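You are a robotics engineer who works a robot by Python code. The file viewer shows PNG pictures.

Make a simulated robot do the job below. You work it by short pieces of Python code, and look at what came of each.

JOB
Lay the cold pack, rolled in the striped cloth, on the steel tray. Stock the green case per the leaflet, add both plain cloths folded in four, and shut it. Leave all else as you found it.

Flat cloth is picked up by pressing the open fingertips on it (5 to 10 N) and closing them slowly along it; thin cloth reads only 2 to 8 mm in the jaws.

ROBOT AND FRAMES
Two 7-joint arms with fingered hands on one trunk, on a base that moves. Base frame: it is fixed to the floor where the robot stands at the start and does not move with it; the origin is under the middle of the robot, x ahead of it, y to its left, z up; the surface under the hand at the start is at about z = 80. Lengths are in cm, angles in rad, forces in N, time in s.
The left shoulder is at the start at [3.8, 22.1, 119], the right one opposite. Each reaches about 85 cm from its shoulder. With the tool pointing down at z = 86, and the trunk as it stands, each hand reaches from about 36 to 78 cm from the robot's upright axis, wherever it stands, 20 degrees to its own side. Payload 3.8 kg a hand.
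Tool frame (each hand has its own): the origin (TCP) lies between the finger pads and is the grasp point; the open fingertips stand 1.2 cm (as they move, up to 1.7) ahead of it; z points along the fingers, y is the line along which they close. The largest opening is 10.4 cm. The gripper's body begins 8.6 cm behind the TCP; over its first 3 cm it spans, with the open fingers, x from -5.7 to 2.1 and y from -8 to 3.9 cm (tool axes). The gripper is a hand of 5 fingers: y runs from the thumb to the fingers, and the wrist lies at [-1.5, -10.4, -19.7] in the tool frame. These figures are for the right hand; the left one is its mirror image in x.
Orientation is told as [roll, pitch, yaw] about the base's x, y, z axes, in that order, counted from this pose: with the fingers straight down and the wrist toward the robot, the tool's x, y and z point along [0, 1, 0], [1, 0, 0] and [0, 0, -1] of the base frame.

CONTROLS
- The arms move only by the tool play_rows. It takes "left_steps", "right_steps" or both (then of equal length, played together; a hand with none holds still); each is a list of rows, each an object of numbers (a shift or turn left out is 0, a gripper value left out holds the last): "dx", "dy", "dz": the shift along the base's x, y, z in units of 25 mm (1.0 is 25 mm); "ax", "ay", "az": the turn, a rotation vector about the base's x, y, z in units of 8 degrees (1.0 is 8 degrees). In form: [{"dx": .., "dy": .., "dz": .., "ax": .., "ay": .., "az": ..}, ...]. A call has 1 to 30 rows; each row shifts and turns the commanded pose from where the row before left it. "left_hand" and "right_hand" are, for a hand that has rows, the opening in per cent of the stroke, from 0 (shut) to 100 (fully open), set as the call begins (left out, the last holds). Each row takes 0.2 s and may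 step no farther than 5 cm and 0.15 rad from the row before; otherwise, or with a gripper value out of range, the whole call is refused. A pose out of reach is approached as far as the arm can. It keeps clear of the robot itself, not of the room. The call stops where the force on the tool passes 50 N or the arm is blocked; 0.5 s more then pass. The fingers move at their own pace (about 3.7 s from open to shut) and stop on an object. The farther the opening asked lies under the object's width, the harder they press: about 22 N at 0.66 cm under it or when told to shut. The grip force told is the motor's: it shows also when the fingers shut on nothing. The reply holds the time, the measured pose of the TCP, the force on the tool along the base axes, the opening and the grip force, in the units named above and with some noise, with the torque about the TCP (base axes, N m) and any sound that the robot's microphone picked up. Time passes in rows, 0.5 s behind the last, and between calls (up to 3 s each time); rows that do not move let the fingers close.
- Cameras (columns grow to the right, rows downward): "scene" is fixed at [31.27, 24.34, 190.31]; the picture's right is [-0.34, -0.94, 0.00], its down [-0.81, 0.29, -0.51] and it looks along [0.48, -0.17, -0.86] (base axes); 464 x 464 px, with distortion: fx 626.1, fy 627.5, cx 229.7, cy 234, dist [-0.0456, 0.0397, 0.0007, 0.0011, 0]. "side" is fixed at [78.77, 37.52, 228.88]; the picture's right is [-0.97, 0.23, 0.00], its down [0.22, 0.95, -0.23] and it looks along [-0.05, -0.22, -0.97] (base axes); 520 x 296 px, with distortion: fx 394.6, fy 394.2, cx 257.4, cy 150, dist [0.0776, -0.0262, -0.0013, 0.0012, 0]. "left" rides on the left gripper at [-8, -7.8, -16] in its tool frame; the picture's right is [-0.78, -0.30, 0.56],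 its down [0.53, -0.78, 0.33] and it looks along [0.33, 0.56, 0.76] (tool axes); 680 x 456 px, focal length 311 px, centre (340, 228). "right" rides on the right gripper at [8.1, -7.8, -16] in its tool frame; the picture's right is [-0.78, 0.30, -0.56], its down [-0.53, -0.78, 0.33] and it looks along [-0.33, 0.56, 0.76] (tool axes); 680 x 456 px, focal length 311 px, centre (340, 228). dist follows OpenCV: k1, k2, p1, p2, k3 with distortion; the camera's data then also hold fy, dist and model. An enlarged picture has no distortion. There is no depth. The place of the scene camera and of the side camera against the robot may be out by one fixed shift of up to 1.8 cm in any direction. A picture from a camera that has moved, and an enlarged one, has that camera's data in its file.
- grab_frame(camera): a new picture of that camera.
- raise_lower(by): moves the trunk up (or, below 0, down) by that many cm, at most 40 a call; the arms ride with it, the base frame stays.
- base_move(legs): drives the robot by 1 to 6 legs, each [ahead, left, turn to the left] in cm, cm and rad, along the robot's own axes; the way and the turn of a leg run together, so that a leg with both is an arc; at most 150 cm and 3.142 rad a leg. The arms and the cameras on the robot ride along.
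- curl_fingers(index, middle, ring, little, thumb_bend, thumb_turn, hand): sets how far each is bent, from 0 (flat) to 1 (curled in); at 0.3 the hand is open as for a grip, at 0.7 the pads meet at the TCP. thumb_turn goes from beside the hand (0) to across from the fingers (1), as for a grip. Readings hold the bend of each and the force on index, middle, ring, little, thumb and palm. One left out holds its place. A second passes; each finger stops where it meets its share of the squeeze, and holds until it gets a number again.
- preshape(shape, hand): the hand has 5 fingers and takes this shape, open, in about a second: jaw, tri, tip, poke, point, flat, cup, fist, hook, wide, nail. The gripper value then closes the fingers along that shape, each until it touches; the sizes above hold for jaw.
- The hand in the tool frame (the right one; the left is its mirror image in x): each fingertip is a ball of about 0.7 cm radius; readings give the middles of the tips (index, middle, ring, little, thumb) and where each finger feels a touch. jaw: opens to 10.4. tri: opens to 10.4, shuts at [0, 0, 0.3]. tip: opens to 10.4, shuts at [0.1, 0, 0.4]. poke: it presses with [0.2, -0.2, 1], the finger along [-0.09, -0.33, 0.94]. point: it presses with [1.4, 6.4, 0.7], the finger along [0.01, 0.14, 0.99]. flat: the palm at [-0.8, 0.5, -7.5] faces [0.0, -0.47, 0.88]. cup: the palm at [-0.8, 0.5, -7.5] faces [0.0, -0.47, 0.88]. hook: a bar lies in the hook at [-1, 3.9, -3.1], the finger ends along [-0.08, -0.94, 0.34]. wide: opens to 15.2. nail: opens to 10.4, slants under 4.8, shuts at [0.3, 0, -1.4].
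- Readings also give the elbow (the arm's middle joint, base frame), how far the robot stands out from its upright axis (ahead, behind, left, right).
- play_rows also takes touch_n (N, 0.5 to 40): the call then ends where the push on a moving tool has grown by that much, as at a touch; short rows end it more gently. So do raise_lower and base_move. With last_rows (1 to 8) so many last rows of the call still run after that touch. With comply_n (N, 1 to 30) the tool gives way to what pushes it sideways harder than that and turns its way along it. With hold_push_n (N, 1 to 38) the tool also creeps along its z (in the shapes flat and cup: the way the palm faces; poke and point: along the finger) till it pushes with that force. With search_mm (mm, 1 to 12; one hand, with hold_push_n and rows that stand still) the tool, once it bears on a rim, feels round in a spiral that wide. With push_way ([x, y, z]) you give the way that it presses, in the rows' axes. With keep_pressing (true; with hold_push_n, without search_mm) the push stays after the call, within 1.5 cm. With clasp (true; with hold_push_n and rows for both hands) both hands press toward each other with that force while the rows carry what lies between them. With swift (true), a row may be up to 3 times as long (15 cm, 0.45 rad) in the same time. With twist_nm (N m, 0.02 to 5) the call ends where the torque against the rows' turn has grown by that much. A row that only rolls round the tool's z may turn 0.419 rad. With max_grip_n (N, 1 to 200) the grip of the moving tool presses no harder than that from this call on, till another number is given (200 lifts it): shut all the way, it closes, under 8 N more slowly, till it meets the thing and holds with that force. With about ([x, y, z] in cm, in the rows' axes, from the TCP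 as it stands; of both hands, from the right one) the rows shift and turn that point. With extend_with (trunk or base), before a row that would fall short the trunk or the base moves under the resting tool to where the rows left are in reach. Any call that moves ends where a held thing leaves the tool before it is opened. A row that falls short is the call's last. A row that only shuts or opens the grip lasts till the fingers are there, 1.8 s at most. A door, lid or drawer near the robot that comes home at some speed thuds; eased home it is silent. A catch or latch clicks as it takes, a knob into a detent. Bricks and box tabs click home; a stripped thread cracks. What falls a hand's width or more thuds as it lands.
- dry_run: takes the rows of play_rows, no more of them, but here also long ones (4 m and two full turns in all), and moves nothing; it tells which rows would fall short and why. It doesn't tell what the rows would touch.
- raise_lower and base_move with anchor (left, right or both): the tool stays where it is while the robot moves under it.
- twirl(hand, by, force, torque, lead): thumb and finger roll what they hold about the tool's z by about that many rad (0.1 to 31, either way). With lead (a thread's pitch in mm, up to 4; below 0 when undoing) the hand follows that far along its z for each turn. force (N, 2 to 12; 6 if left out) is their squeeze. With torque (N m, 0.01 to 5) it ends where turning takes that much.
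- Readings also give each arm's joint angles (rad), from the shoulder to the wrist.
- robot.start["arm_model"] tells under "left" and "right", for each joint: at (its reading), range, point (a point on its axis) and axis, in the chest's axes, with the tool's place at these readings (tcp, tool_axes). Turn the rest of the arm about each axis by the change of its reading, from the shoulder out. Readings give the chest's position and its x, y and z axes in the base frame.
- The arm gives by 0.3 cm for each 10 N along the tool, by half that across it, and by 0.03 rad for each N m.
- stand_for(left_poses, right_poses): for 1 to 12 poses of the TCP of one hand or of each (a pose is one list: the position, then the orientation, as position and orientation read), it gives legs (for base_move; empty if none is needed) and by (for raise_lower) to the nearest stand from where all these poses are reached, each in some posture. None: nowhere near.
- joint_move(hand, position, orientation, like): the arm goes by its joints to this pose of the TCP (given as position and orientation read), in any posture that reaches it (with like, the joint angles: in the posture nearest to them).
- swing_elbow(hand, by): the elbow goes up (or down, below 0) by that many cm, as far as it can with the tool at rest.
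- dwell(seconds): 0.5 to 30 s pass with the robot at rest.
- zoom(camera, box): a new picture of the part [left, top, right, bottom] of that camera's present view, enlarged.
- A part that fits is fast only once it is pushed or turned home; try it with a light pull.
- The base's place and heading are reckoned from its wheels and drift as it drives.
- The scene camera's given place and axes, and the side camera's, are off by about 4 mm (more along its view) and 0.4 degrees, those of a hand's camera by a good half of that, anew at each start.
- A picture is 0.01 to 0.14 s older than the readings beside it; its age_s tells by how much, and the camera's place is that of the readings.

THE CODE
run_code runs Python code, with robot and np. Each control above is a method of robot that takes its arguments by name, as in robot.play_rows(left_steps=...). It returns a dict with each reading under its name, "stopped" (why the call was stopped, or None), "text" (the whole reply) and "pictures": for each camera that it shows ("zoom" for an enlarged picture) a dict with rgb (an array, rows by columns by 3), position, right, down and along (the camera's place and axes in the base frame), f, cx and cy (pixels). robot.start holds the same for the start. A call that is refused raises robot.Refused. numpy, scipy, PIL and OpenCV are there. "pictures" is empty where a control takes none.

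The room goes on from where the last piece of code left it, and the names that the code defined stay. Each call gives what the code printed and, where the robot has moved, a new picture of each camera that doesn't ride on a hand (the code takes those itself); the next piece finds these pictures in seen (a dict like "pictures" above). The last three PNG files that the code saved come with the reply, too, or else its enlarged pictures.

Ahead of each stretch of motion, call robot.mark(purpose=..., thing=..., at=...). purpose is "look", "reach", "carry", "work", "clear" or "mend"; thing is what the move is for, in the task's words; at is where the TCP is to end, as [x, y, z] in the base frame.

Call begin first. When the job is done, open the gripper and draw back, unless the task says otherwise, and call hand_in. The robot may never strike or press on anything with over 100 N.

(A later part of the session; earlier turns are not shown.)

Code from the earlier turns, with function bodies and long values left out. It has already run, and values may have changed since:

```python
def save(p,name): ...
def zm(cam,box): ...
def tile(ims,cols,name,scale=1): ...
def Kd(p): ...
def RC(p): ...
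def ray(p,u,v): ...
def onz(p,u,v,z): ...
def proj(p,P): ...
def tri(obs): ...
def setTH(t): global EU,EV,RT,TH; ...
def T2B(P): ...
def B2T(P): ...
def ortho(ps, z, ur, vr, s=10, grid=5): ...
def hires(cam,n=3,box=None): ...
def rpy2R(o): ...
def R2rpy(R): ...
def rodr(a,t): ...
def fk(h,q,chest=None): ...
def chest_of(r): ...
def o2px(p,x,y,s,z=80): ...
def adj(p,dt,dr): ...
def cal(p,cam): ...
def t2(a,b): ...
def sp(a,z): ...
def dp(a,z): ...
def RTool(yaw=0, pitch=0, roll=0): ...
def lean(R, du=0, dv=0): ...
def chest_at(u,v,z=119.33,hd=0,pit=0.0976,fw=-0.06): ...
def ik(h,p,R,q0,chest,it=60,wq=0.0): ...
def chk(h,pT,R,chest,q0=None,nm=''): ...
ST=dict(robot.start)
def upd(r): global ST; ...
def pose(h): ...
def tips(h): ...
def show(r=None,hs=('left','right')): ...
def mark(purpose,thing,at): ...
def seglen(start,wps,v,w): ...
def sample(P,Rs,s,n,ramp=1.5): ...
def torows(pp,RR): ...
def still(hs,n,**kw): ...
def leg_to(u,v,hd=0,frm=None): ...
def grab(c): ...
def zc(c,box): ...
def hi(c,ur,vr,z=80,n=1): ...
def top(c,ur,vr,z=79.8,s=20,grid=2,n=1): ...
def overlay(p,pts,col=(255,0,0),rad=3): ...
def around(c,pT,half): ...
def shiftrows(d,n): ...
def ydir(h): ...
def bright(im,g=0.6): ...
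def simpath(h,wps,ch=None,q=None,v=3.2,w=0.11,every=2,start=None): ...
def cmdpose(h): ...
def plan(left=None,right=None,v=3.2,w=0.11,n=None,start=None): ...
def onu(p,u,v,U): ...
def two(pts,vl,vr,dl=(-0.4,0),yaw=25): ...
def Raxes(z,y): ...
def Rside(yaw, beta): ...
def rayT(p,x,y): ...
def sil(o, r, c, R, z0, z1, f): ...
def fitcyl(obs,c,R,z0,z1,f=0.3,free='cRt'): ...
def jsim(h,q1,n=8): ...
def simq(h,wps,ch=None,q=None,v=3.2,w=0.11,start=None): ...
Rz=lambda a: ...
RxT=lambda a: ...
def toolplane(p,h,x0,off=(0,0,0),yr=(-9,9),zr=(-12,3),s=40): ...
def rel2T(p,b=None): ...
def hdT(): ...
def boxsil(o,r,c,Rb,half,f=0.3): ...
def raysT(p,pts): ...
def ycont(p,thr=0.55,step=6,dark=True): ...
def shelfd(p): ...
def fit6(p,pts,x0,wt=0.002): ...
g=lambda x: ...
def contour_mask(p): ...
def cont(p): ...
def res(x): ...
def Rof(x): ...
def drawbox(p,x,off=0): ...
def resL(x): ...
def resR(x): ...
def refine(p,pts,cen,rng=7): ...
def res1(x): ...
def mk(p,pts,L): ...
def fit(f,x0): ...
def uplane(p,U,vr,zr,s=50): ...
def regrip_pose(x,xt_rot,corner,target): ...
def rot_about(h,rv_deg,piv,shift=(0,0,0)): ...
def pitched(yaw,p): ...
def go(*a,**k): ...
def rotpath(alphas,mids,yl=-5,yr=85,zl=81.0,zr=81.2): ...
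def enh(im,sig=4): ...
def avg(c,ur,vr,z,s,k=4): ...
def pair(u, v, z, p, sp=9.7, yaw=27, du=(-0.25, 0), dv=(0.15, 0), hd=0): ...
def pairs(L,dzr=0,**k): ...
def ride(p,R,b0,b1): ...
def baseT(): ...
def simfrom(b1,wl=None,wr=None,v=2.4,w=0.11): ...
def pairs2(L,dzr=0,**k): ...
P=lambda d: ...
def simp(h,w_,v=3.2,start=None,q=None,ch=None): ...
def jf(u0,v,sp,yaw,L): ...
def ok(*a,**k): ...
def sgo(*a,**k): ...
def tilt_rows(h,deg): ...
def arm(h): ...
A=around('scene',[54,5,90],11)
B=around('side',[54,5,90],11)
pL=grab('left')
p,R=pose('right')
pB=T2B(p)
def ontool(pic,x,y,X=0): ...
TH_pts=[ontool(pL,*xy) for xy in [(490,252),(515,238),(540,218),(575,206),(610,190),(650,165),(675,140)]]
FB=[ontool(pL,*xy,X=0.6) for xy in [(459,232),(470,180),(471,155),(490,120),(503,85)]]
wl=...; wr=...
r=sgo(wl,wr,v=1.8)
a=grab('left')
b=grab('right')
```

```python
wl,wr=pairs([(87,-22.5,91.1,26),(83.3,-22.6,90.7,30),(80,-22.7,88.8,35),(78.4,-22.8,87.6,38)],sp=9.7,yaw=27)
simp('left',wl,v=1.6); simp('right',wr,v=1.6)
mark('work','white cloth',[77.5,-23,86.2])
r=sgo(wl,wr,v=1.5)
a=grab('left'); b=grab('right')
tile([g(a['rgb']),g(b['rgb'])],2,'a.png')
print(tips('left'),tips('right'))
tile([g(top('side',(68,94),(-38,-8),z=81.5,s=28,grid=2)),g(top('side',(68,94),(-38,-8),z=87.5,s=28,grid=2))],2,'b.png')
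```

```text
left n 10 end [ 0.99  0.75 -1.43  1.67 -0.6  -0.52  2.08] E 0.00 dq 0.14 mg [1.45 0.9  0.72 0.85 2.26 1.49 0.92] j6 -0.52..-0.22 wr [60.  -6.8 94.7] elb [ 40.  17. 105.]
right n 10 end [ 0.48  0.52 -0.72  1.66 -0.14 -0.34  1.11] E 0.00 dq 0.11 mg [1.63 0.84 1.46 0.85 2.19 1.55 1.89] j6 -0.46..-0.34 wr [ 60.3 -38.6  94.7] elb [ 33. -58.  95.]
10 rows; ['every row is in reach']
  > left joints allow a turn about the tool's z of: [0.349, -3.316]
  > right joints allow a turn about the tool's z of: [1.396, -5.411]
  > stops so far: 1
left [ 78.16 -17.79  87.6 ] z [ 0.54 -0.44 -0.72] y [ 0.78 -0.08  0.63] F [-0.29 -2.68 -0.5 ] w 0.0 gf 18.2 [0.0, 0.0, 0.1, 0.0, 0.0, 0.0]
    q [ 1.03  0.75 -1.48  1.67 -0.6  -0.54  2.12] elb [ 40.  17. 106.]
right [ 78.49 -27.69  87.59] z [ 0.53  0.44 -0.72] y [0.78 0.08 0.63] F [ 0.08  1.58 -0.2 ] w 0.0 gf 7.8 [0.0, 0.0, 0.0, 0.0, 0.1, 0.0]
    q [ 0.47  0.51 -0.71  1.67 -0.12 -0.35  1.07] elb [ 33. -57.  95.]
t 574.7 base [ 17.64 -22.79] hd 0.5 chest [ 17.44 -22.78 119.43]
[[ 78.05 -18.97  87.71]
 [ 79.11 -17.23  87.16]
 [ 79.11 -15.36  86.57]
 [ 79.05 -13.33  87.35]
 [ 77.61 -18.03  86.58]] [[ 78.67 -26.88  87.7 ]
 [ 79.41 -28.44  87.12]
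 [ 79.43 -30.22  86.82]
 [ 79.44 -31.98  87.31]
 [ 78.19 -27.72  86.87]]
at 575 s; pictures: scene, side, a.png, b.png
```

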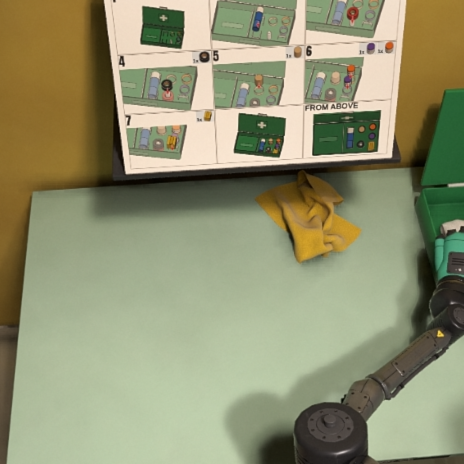

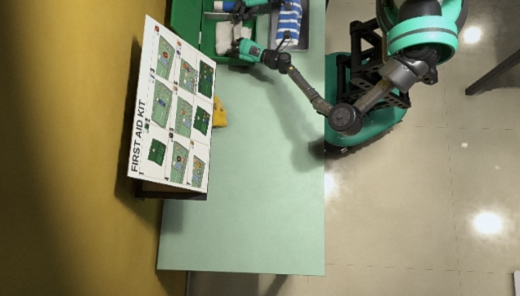

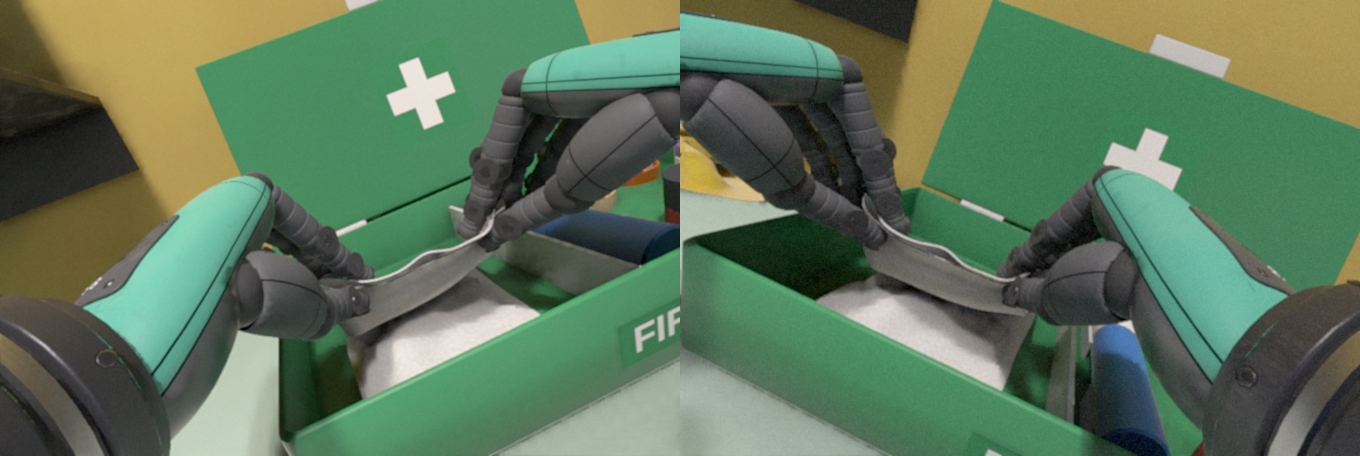

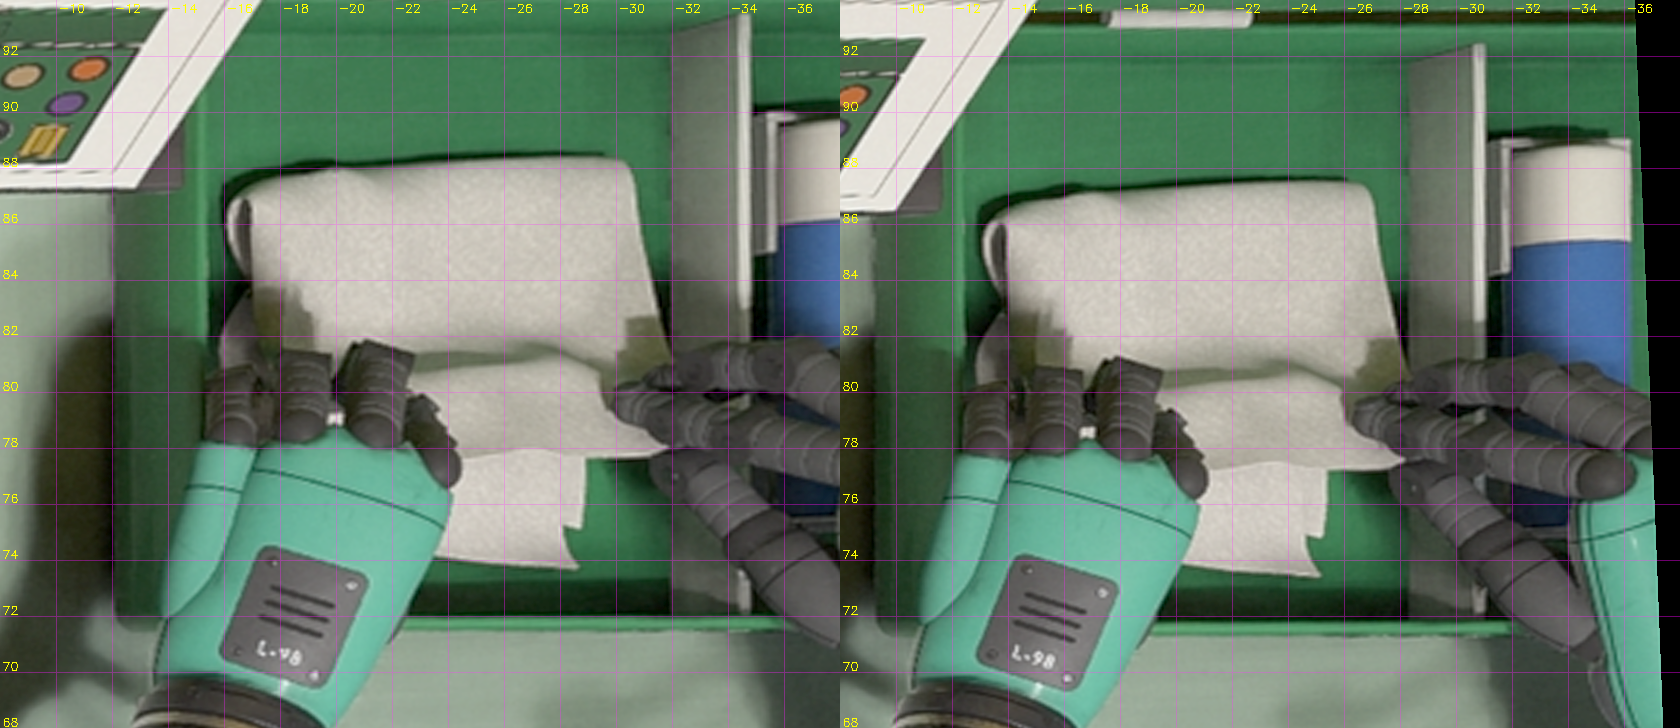

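```python
wl,wr=pairs([(77.9,-23.9,87.1,39),(77.3,-24.0,86.3,39)],sp=9.7,yaw=27)
r=sgo(wl,wr,v=0.8,touch_n=6,quiet=True); print(r['stopped'],ST['left_finger forces'],ST['right_finger forces'])
mark('clear','white cloth',[72,-24,93])
r=upd(robot.play_rows(left_steps=shiftrows([-0.5,0,0.7],5),right_steps=shiftrows([-0.5,0,0.7],5),left_hand=26,right_hand=26)); show(r)
wl,wr=pairs([(75.2,-24,89.5,37),(72.5,-24,94,32)],sp=11.5,yaw=27)
r=sgo(wl,wr,v=1.6)
a=grab('left'); b=grab('right')
tile([g(a['rgb']),g(b['rgb'])],2,'a.png')
tile([g(top('side',(68,94),(-38,-8),z=81.5,s=28,grid=2))],1,'b.png')
```

```text
5 rows; ['every row is in reach']
None [0.0, 0.0, 0.0, 0.0, 0.1, 0.1] [0.1, 0.0, 0.1, 0.0, 0.0, 0.0]
  > left joints allow a turn about the tool's z of: [0.349, -3.316]
  > right joints allow a turn about the tool's z of: [1.396, -5.411]
  > stops so far: 1
left [ 76.6  -18.96  86.94] z [ 0.55 -0.45 -0.71] y [ 0.76 -0.08  0.64] F [-0.21 -1.1  -0.9 ] w 2.74 gf 0.1 [0.0, 0.1, 0.1, 0.0, 0.0, 0.0]
    q [ 1.    0.74 -1.48  1.7  -0.67 -0.58  2.14] elb [ 40.  17. 105.]
right [ 76.77 -28.87  87.  ] z [ 0.55  0.45 -0.71] y [0.76 0.08 0.64] F [ 0.23 -0.45  0.1 ] w 2.79 gf 0.1 [0.1, 0.1, 0.0, 0.0, 0.0, 0.1]
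    q [ 0.39  0.54 -0.66  1.72 -0.17 -0.32  1.1 ] elb [ 31. -58.  95.]
t 577.8 base [ 17.63 -22.79] hd 0.5 chest [ 17.45 -22.77 119.38]
7 rows; ['every row is in reach']
  > left joints allow a turn about the tool's z of: [5.585, -2.269]
  > right joints allow a turn about the tool's z of: [2.094, -5.585]
  > stops so far: 1
left [ 72.17 -18.13  93.97] z [ 0.46 -0.45 -0.77] y [ 0.83 -0.08  0.55] F [-0.02 -1.04 -1.3 ] w 2.74 gf 0.0 [0.0, 0.0, 0.0, 0.0, 0.0, 0.1]
    q [ 1.22  0.92 -1.57  2.03 -0.19 -0.69  1.89] elb [ 39.  21. 110.]
right [ 72.48 -29.77  93.97] z [ 0.46  0.45 -0.76] y [0.83 0.08 0.55] F [ 0.25 -0.14  0.3 ] w 2.79 gf 0.0 [0.1, 0.0, 0.0, 0.1, 0.0, 0.0]
    q [ 0.48  0.78 -0.72  2.04  0.11 -0.61  1.12] elb [ 32. -64.  99.]
t 579.6 base [ 17.63 -22.79] hd 0.5 chest [ 17.44 -22.78 119.42]
at 580 s; pictures: scene, side, a.png, b.png
```

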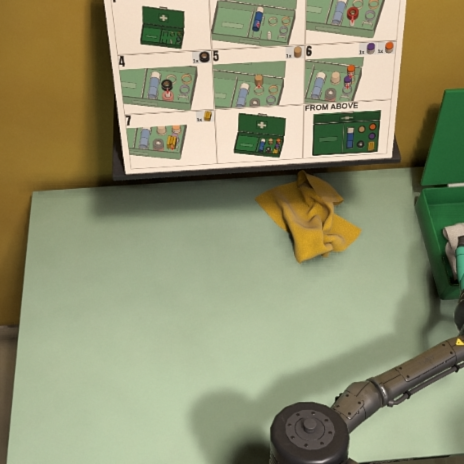

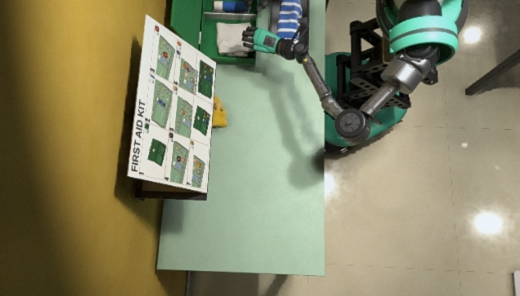

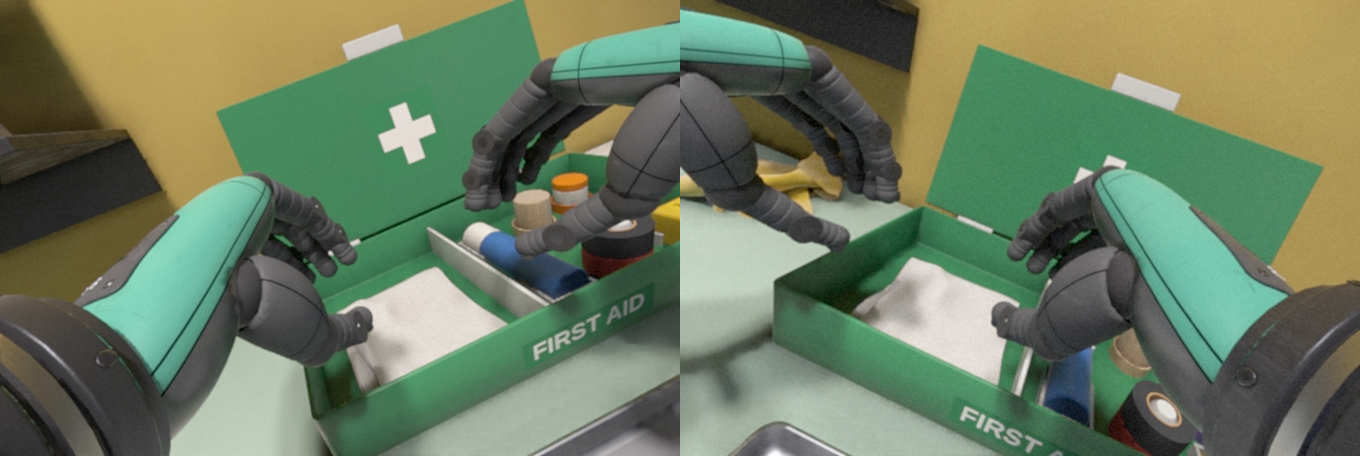

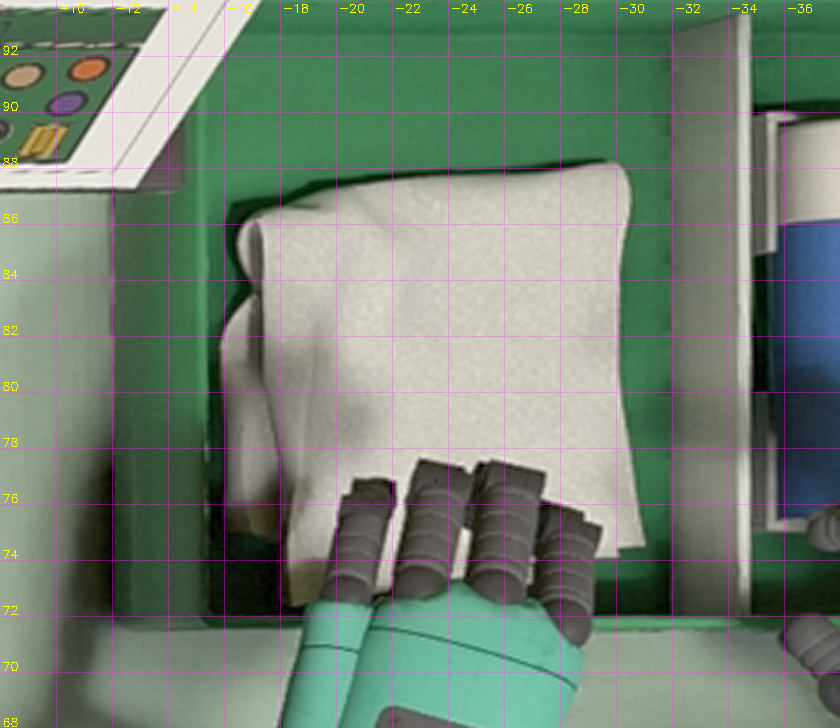

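```python
Y=around('scene',[92,10,81],14)
tile([top('scene',(78,106),(-4,24),z=80.5,s=34,grid=2,n=2)],1,'a.png')
b=zc('right',[0,120,200,260])
tile([Y['rgb'],g(b['rgb'])],2,'b.png',scale=1.45)
```

```text
at 580 s; pictures: a.png, b.png
```

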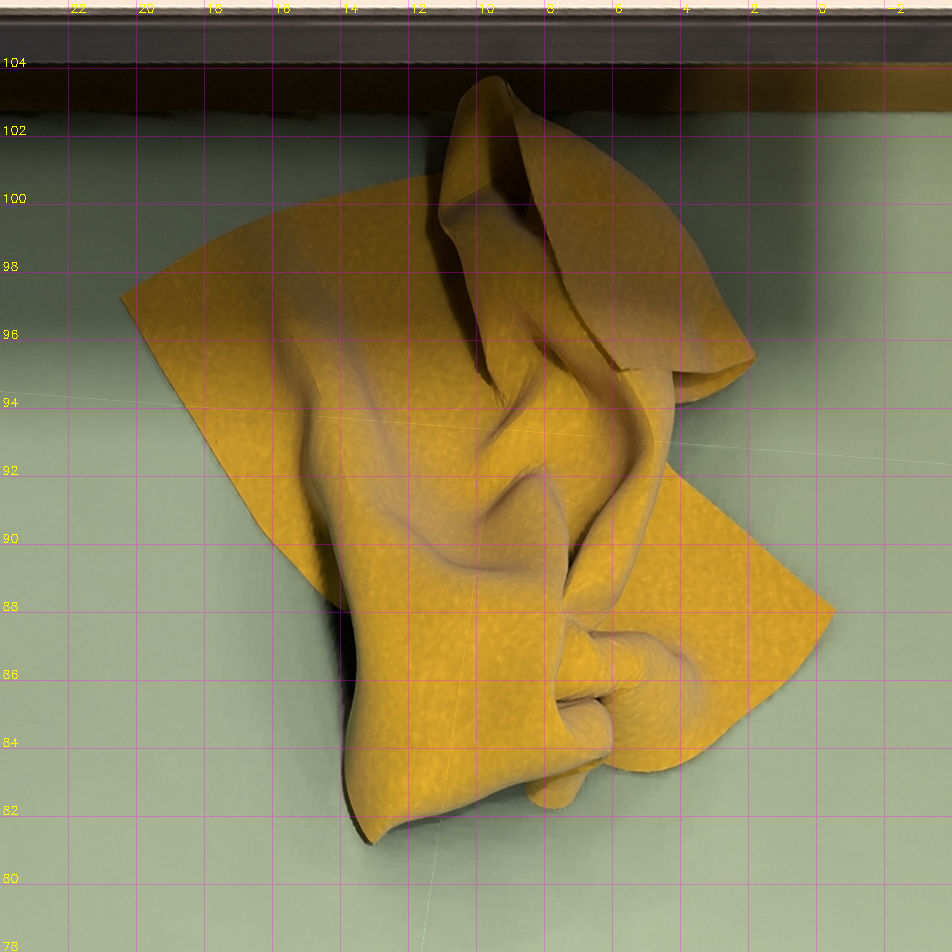

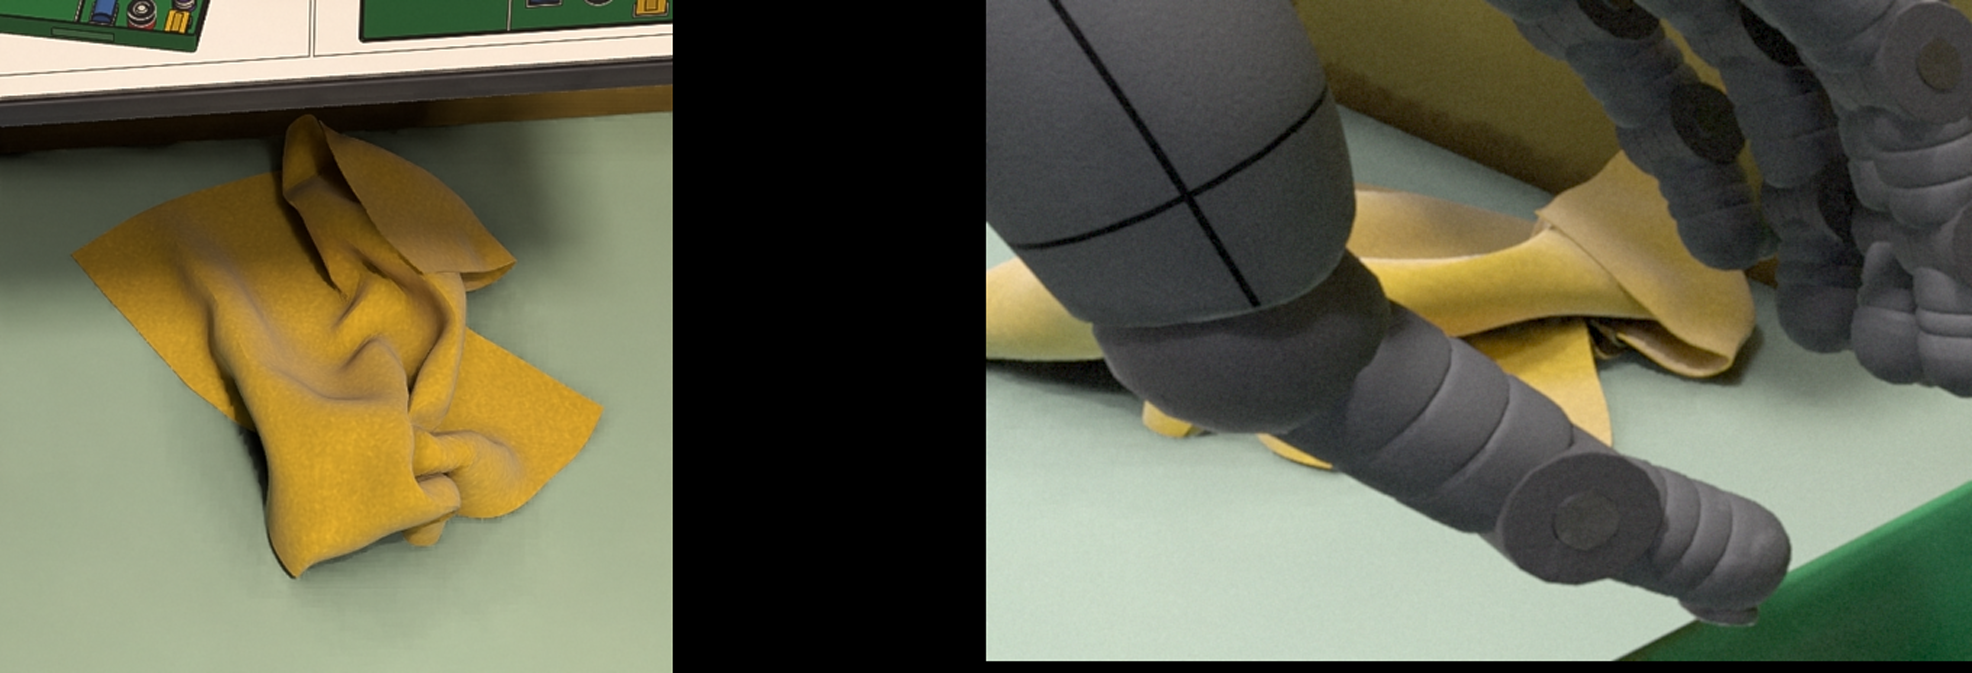

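```python
S1=around('scene',[84,10,81],6); S2=around('side',[84,10,81],7)
tile([S1['rgb'],S2['rgb']],2,'a.png',scale=1.8)
a=grab('left'); b=grab('right')
print(proj(a,T2B([[82,12,81]])),proj(b,T2B([[82,12,81]])))
```

```text
[[ 84.04 462.81]] [[ -5.94 189.35]]
at 580 s; pictures: a.png
```

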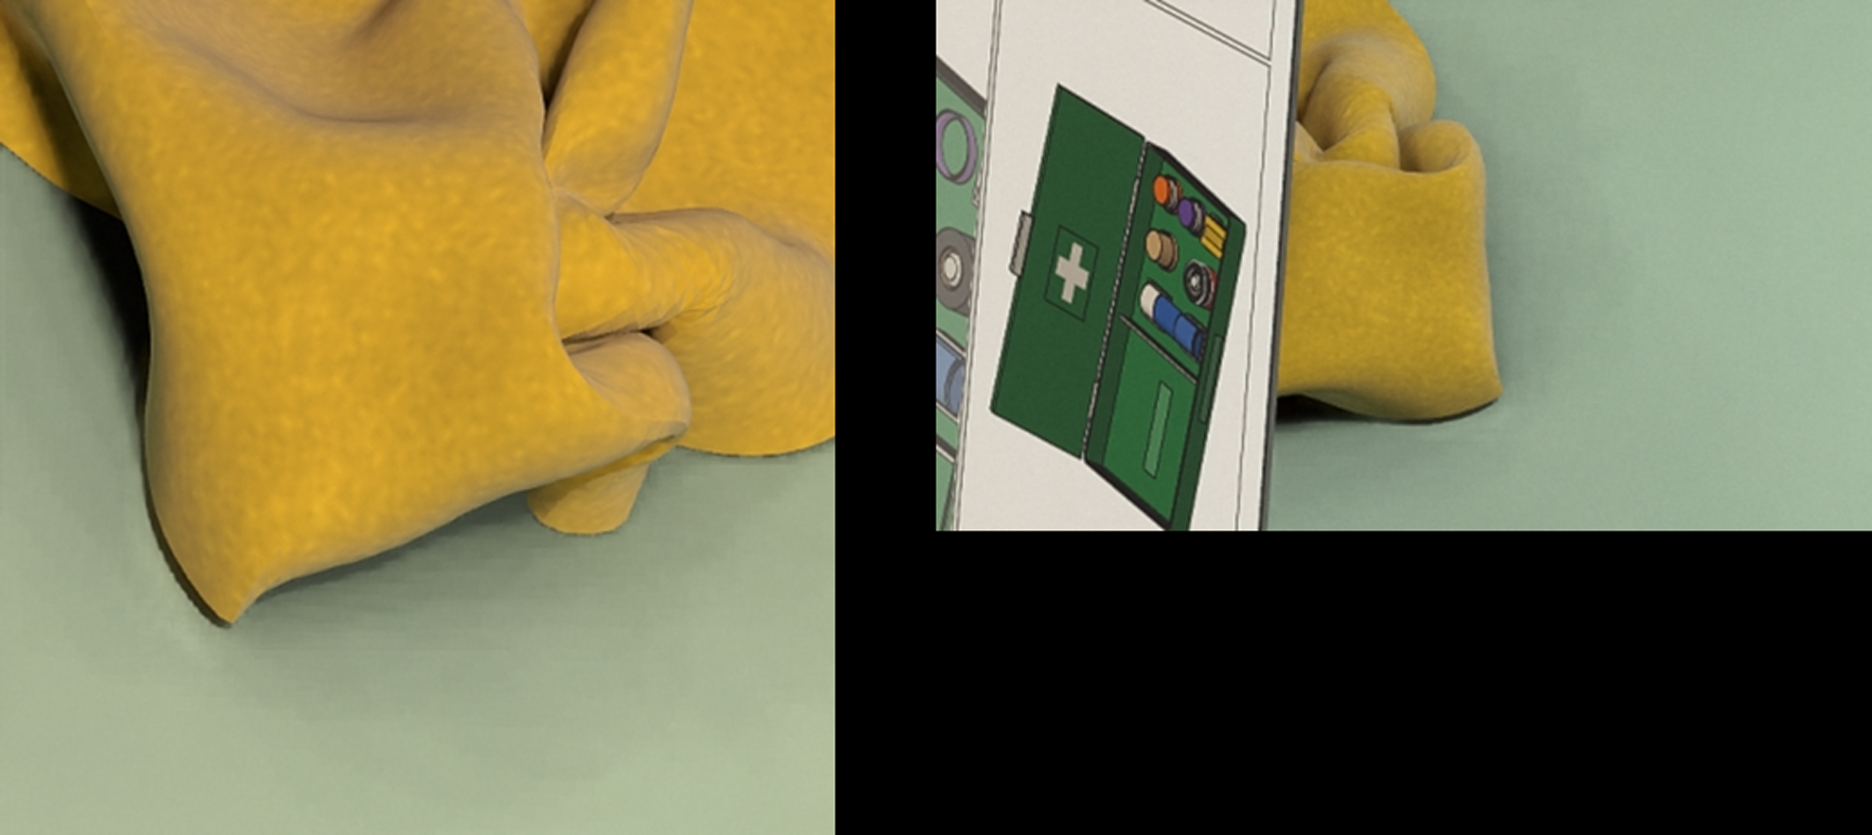

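```python
wl=[([78,-7,93],RTool(-12,26)),([86.5,3,88],RTool(0,22)),([88,4.3,83.2],RTool(0,22))]
wr=[([62,-41,97],RTool(14,40))]
simp('left',wl+[([88,4.3,81],RTool(0,22)),([62,5,81],RTool(0,22))]); simp('right',wr)
print(ok(left=wl+[([88,4.3,81],RTool(0,22)),([62,5,81],RTool(0,22))]))
if ok(wl,wr,v=2.6):
    mark('reach','yellow cloth',[88,4.3,81])
    r=upd(robot.preshape(shape='poke',hand='left'))
    r=go(wl,wr,v=2.6)
    print(tips('left'))
    a=grab('left'); S1=around('scene',[88,4,81],9)
    tile([g(overlay(a,[[88.6,4.2,80.1],[88,-0.5,80.1]])),overlay(S1,[tips('left')[0],[88.6,4.2,80.1]])],2,'a.png',scale=1.4)
```

```text
left n 25 end [ 1.02  1.39 -1.71  2.18 -0.35 -0.82  1.84] E 0.00 dq 0.14 mg [1.47 1.12 0.8  0.34 2.5  1.19 1.11] j6 -0.82..-0.42 wr [44.9  6.5 95.4] elb [ 27.  28. 114.]
right n 8 end [-0.19  1.31 -0.25  2.51 -0.37 -0.73  1.46] E 0.00 dq 0.18 mg [0.96 1.18 1.84 0.   2.5  1.28 1.54] j6 -0.73..-0.61 wr [ 42.3 -47.5 105.4] elb [ 22. -73. 110.]
24 rows; ['every row is in reach']
True
14 rows; ['every row is in reach']
  > left joints allow a turn about the tool's z of: [1.222, -1.745]
  > right joints allow a turn about the tool's z of: [0.0, -5.236]
  > stops so far: 1
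left [88.02  4.29 83.14] z [ 0.37 -0.   -0.93] y [0.93 0.   0.37] F [ 0.03 -0.1  -0.2 ] w 0.0 gf 0.1 [0.0, 0.0, 0.0, 0.1, 0.0, 0.0]
    q [ 1.34  0.75 -1.71  1.2   0.28 -0.45  1.43] elb [ 43.  17. 111.]
right [ 62.1  -41.    96.98] z [ 0.63  0.15 -0.76] y [0.74 0.19 0.64] F [-0.1  -0.03  0.1 ] w 2.79 gf 0.0 [0.0, 0.0, 0.0, 0.0, 0.1, 0.0]
    q [-0.18  1.29 -0.27  2.51 -0.37 -0.73  1.45] elb [ 22. -73. 110.]
t 584.6 base [ 17.64 -22.79] hd 0.5 chest [ 17.44 -22.76 119.47]
[[88.22  4.01 82.91]
 [85.82  5.19 87.36]
 [85.37  6.82 87.95]
 [84.9   8.08 88.56]
 [86.26  3.7  86.87]]
at 585 s; pictures: scene, side, a.png
```

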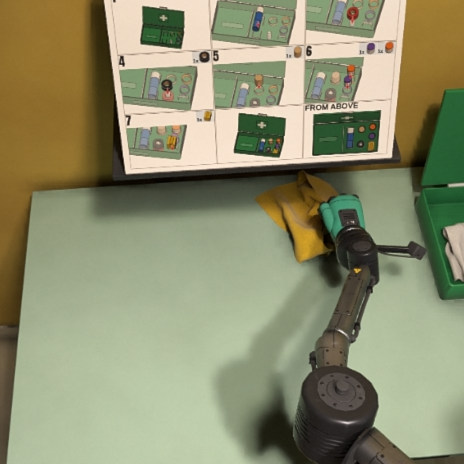

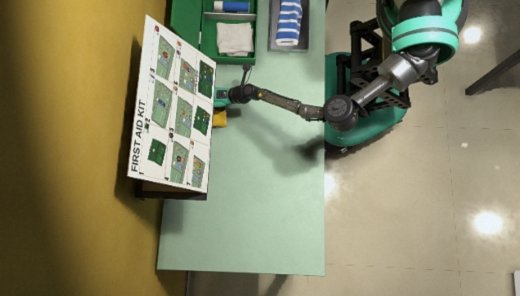

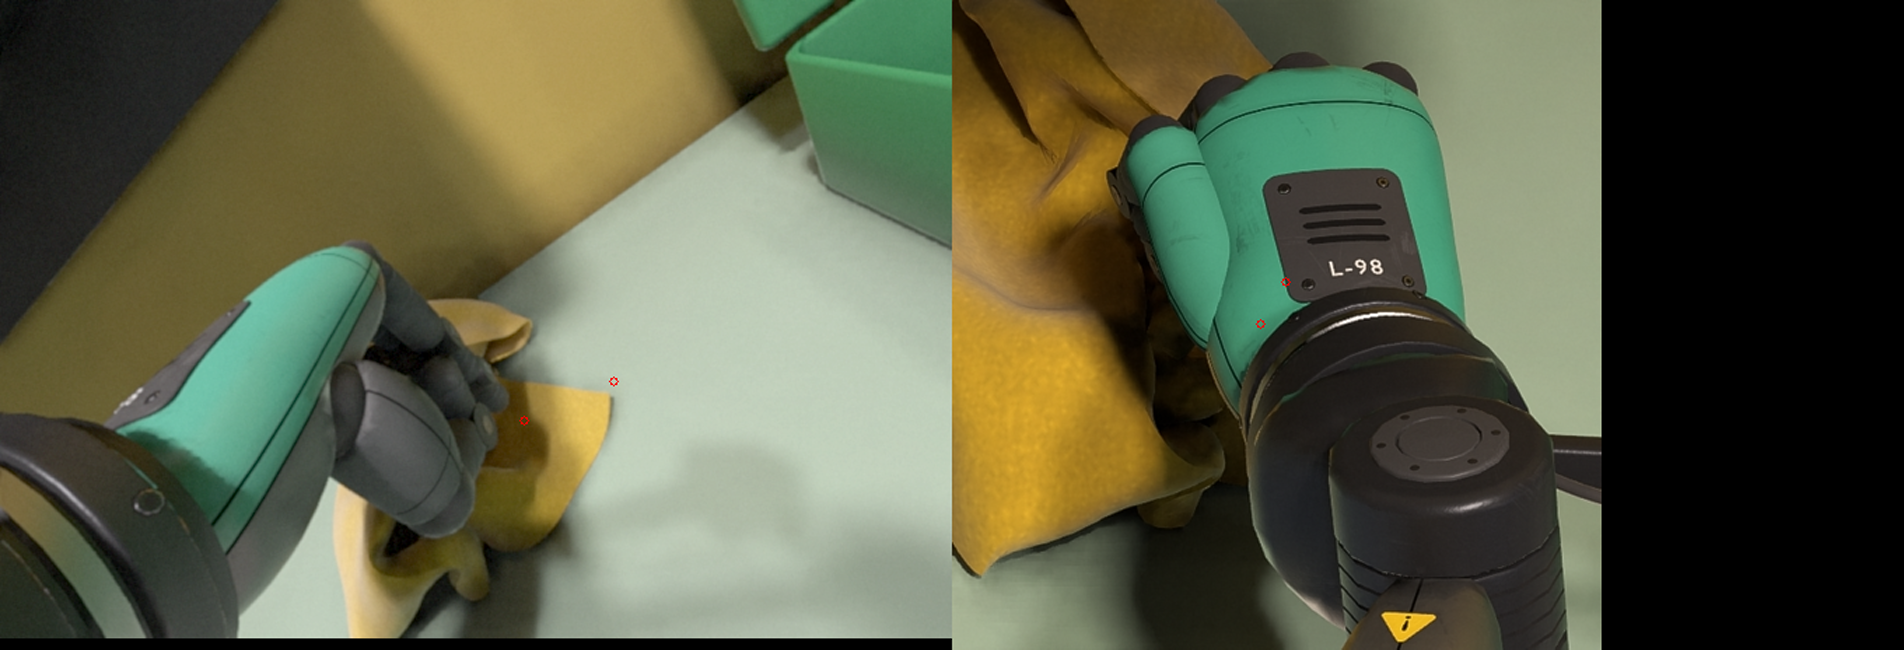

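```python
print(B2T(onz(a,611/1.4,396/1.4,80.1)))
r=upd(robot.play_rows(left_steps=shiftrows([-0.15,0.25,-1.7],3)+[{'dx':0}]*4,hold_push_n=5)); show(r,['left'])
if B2T(ST['left_contact_force'])[2]>1.5:
    mark('carry','yellow cloth',[62,5,81])
    p0,R0=cmdpose('left')
    r=go(left=[([62,5,p0[2]],RTool(0,22))],v=2.0,hold_push_n=5)
a=grab('left')
tile([top('scene',(54,88),(-12,24),z=80.5,s=22,grid=2),g(a['rgb'])],2,'a.png')
```

```text
[87.32 -0.17 80.1 ]
  > left joints allow a turn about the tool's z of: [1.047, -1.571]
  > stops so far: 1
left [87.97  4.58 80.58] z [ 0.38 -0.   -0.93] y [0.93 0.   0.38] F [-0.87  0.9   5.5 ] w 0.0 gf 0.0 [0.2, 0.0, 0.1, 0.0, 0.0, 0.0]
    q [ 1.26  0.71 -1.66  1.13  0.18 -0.41  1.47] elb [ 43.  16. 110.]
t 586.4 base [ 17.64 -22.79] hd 0.5 chest [ 17.31 -22.82 119.48]
  > left joints allow a turn about the tool's z of: [0.698, -2.094]
  > stops so far: 1
left [62.11  4.98 80.64] z [ 0.37 -0.   -0.93] y [0.93 0.   0.37] F [1.84 0.1  7.5 ] w 0.0 gf 0.0 [0.3, 0.0, 0.0, 0.0, 0.0, 0.0]
    q [ 0.84  1.38 -1.53  2.16 -0.34 -0.81  1.8 ] elb [ 27.  27. 113.]
t 589.8 base [ 17.64 -22.79] hd 0.5 chest [ 17.36 -22.83 119.48]
at 590 s; pictures: scene, side, a.png
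```

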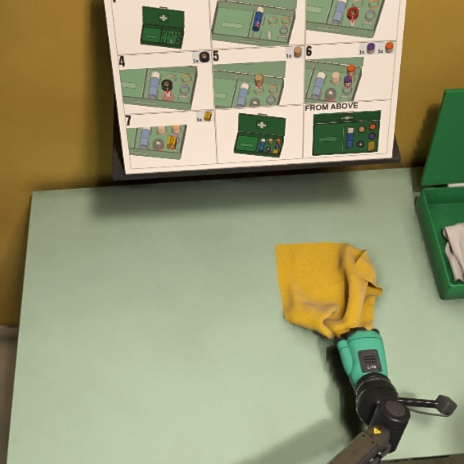

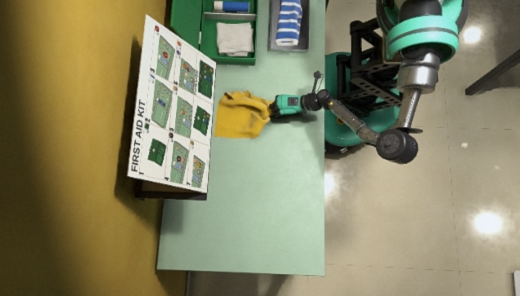

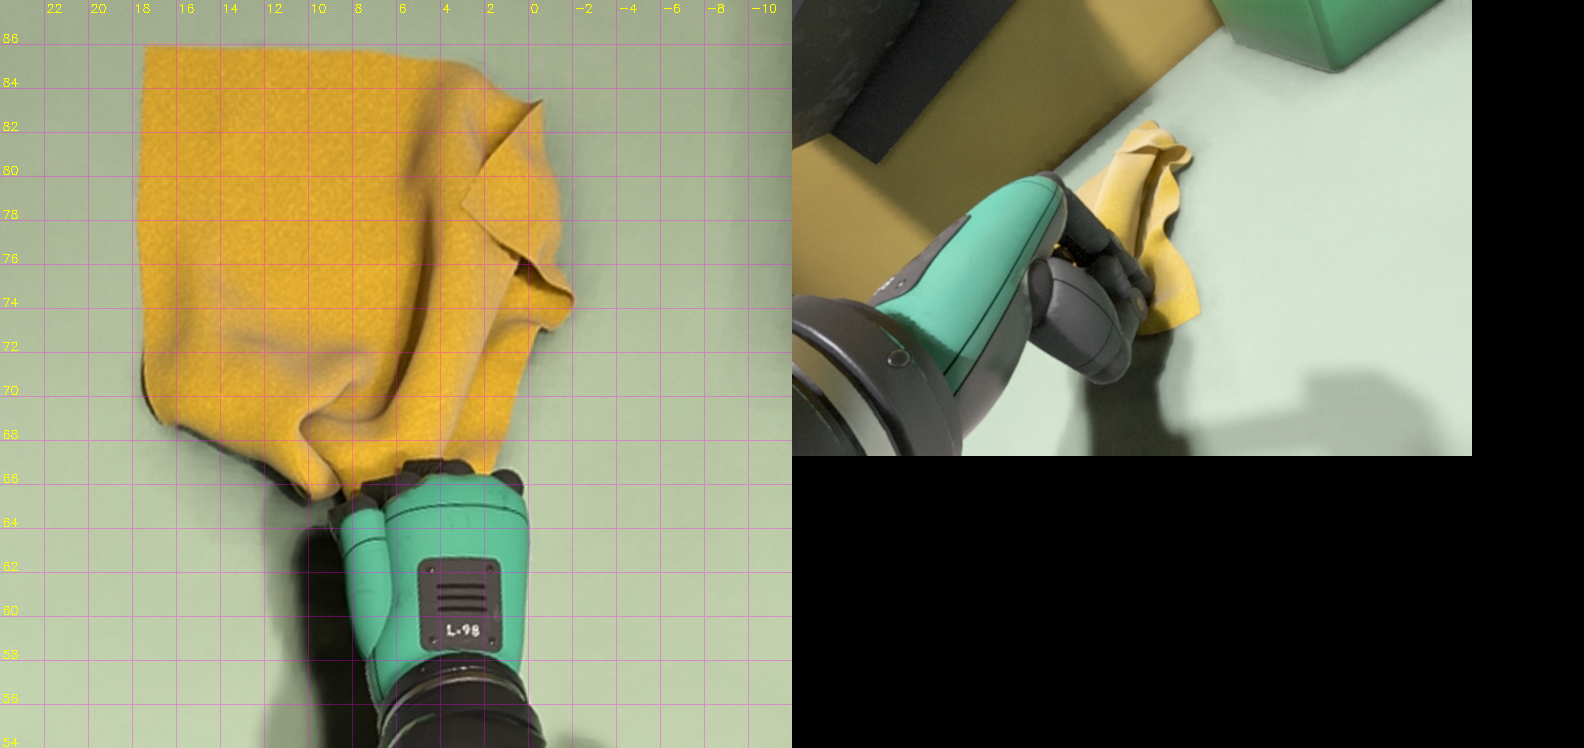

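```python
print(tips('left')[0],[B2T(onz(a,x-792,y,80.1)).round(1) for x,y in[(1199,315),(1192,270),(1175,250),(1170,327),(1145,335)]])
tile([top('side',(52,88),(-8,24),z=80.5,s=24,grid=2)],1,'a.png')
ch=chest_at(-4,3,hd=0,fw=-0.3)
q=chk('left',[62.1,5,80.6],RTool(0,22),ch,q0=np.array(ST['left_joint angles']))
q=chk('left',[45,1,80.6],RTool(-20,22),ch,q0=q)
```

```text
[62.1   4.67 80.38] [array([58.4,  1.9, 80.1]), array([61.4,  1.5, 80.1]), array([63.7,  2.2, 80.1]), array([58.6,  3.6, 80.1]), array([58.9,  5.3, 80.1])]
 left [62.1  5.  80.6] err 0.0 0.00 q [ 0.89  0.22 -1.1   1.2  -0.14 -0.9   1.2 ] margin 0.62 j2 elb [ 21.  29. 100.] wr [45.  6. 95.]
 left [45.   1.  80.6] err 0.0 0.00 q [ 0.48  0.46 -1.01  1.86 -0.19 -0.92  0.92] margin 0.65 j4 elb [11. 36. 94.] wr [29.  8. 95.]
at 590 s; pictures: a.png
```

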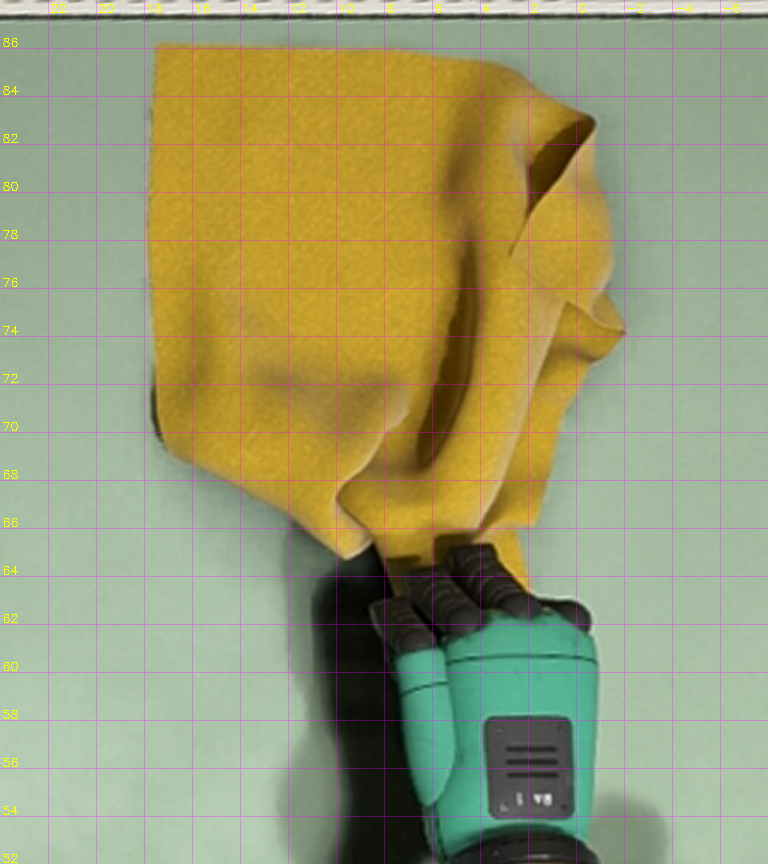

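```python
mark('carry','yellow cloth',[44.6,2,80.6])
r=upd(robot.base_move(legs=[leg_to(-4,3,0)],anchor='left')); show(r)
a=grab('left')
tile([top('side',(52,88),(-8,24),z=80.5,s=20,grid=2),g(a['rgb'])],2,'a.png')
```

```text
> stops so far: 1
left [61.31  4.69 80.55] z [ 0.37 -0.   -0.93] y [0.93 0.   0.37] F [-0.45  0.5   4.1 ] w 0.0 gf 0.1 [0.3, 0.0, 0.1, 0.0, 0.0, 0.0]
    q [ 1.11  0.29 -1.46  1.21  0.02 -0.92  1.47] elb [ 24.  30. 104.]
right [ 39.79 -15.81  96.95] z [ 0.63  0.14 -0.76] y [0.74 0.18 0.65] F [ 0.15 -0.17  0.1 ] w 2.79 gf 0.0 [0.0, 0.0, 0.0, 0.0, 0.0, 0.0]
    q [-0.18  1.29 -0.27  2.51 -0.37 -0.73  1.45] elb [ -1. -47. 110.]
t 597.3 base [-4.52  2.54] hd 0.2 chest [ -4.8    2.64 119.45]
at 597 s; pictures: scene, side, a.png
```

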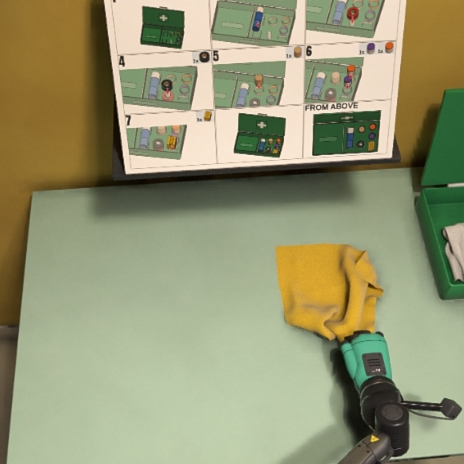

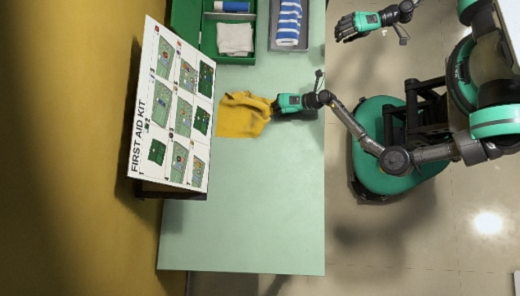

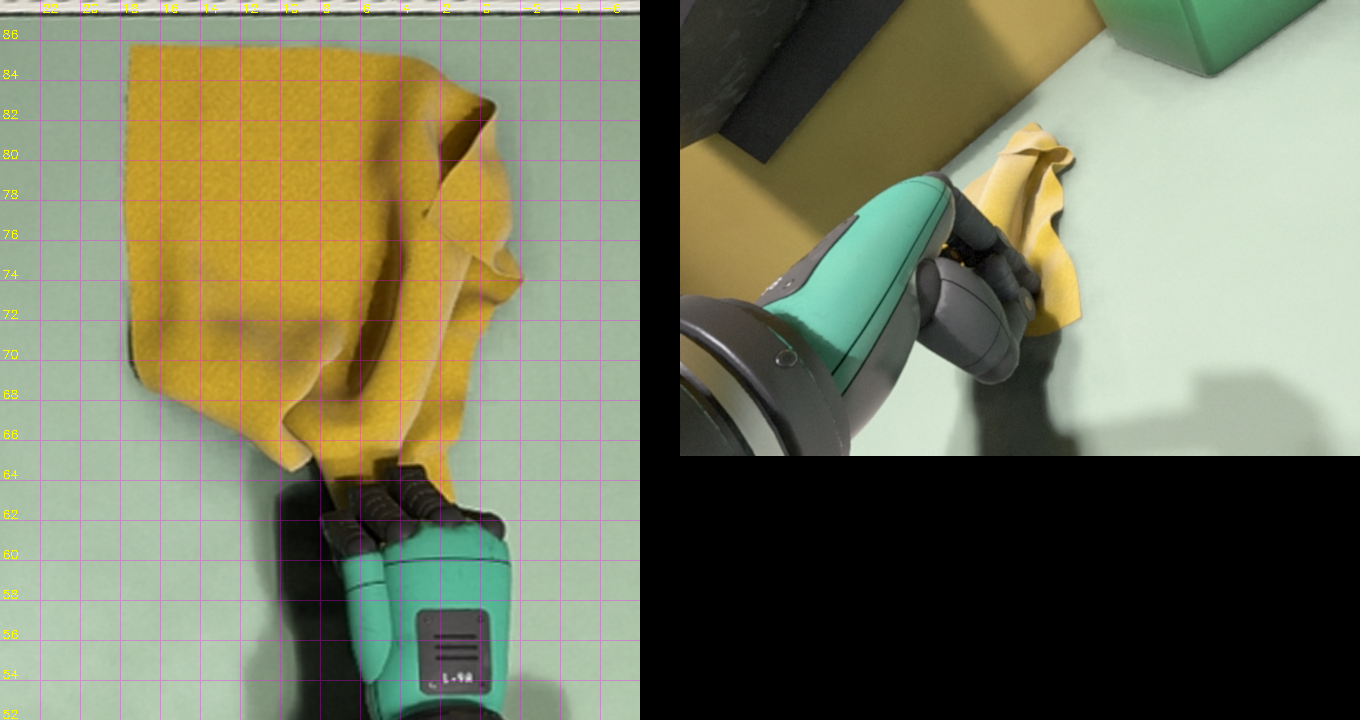

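```python
p0,R0=cmdpose('left')
wl=[([44.9,1.5,p0[2]],RTool(-10,22))]
r=sgo(left=wl,v=1.8,hold_push_n=5)
a=grab('left')
tile([top('side',(36,72),(-10,22),z=80.1,s=20,grid=2),g(a['rgb'])],2,'a.png')
tile([g(top_:=ortho([a,zc('left',[280,200,520,400])],80.0,(38,52),(-8,8),40,1))],1,'b.png')
```

```text
11 rows; ['every row is in reach']
  > left joints allow a turn about the tool's z of: [1.571, -2.094]
  > stops so far: 1
left [45.13  1.54 80.57] z [ 0.37 -0.07 -0.93] y [ 0.91 -0.16  0.38] F [ 2.17 -0.33  8.3 ] w 0.0 gf 0.1 [0.5, 0.0, 0.0, 0.1, 0.0, 0.1]
    q [ 0.92  0.53 -1.51  1.84 -0.18 -1.15  1.47] elb [ 19.  37. 101.]
t 599.9 base [-4.52  2.54] hd 0.2 chest [ -4.8    2.65 119.45]
at 600 s; pictures: scene, side, a.png, b.png
```

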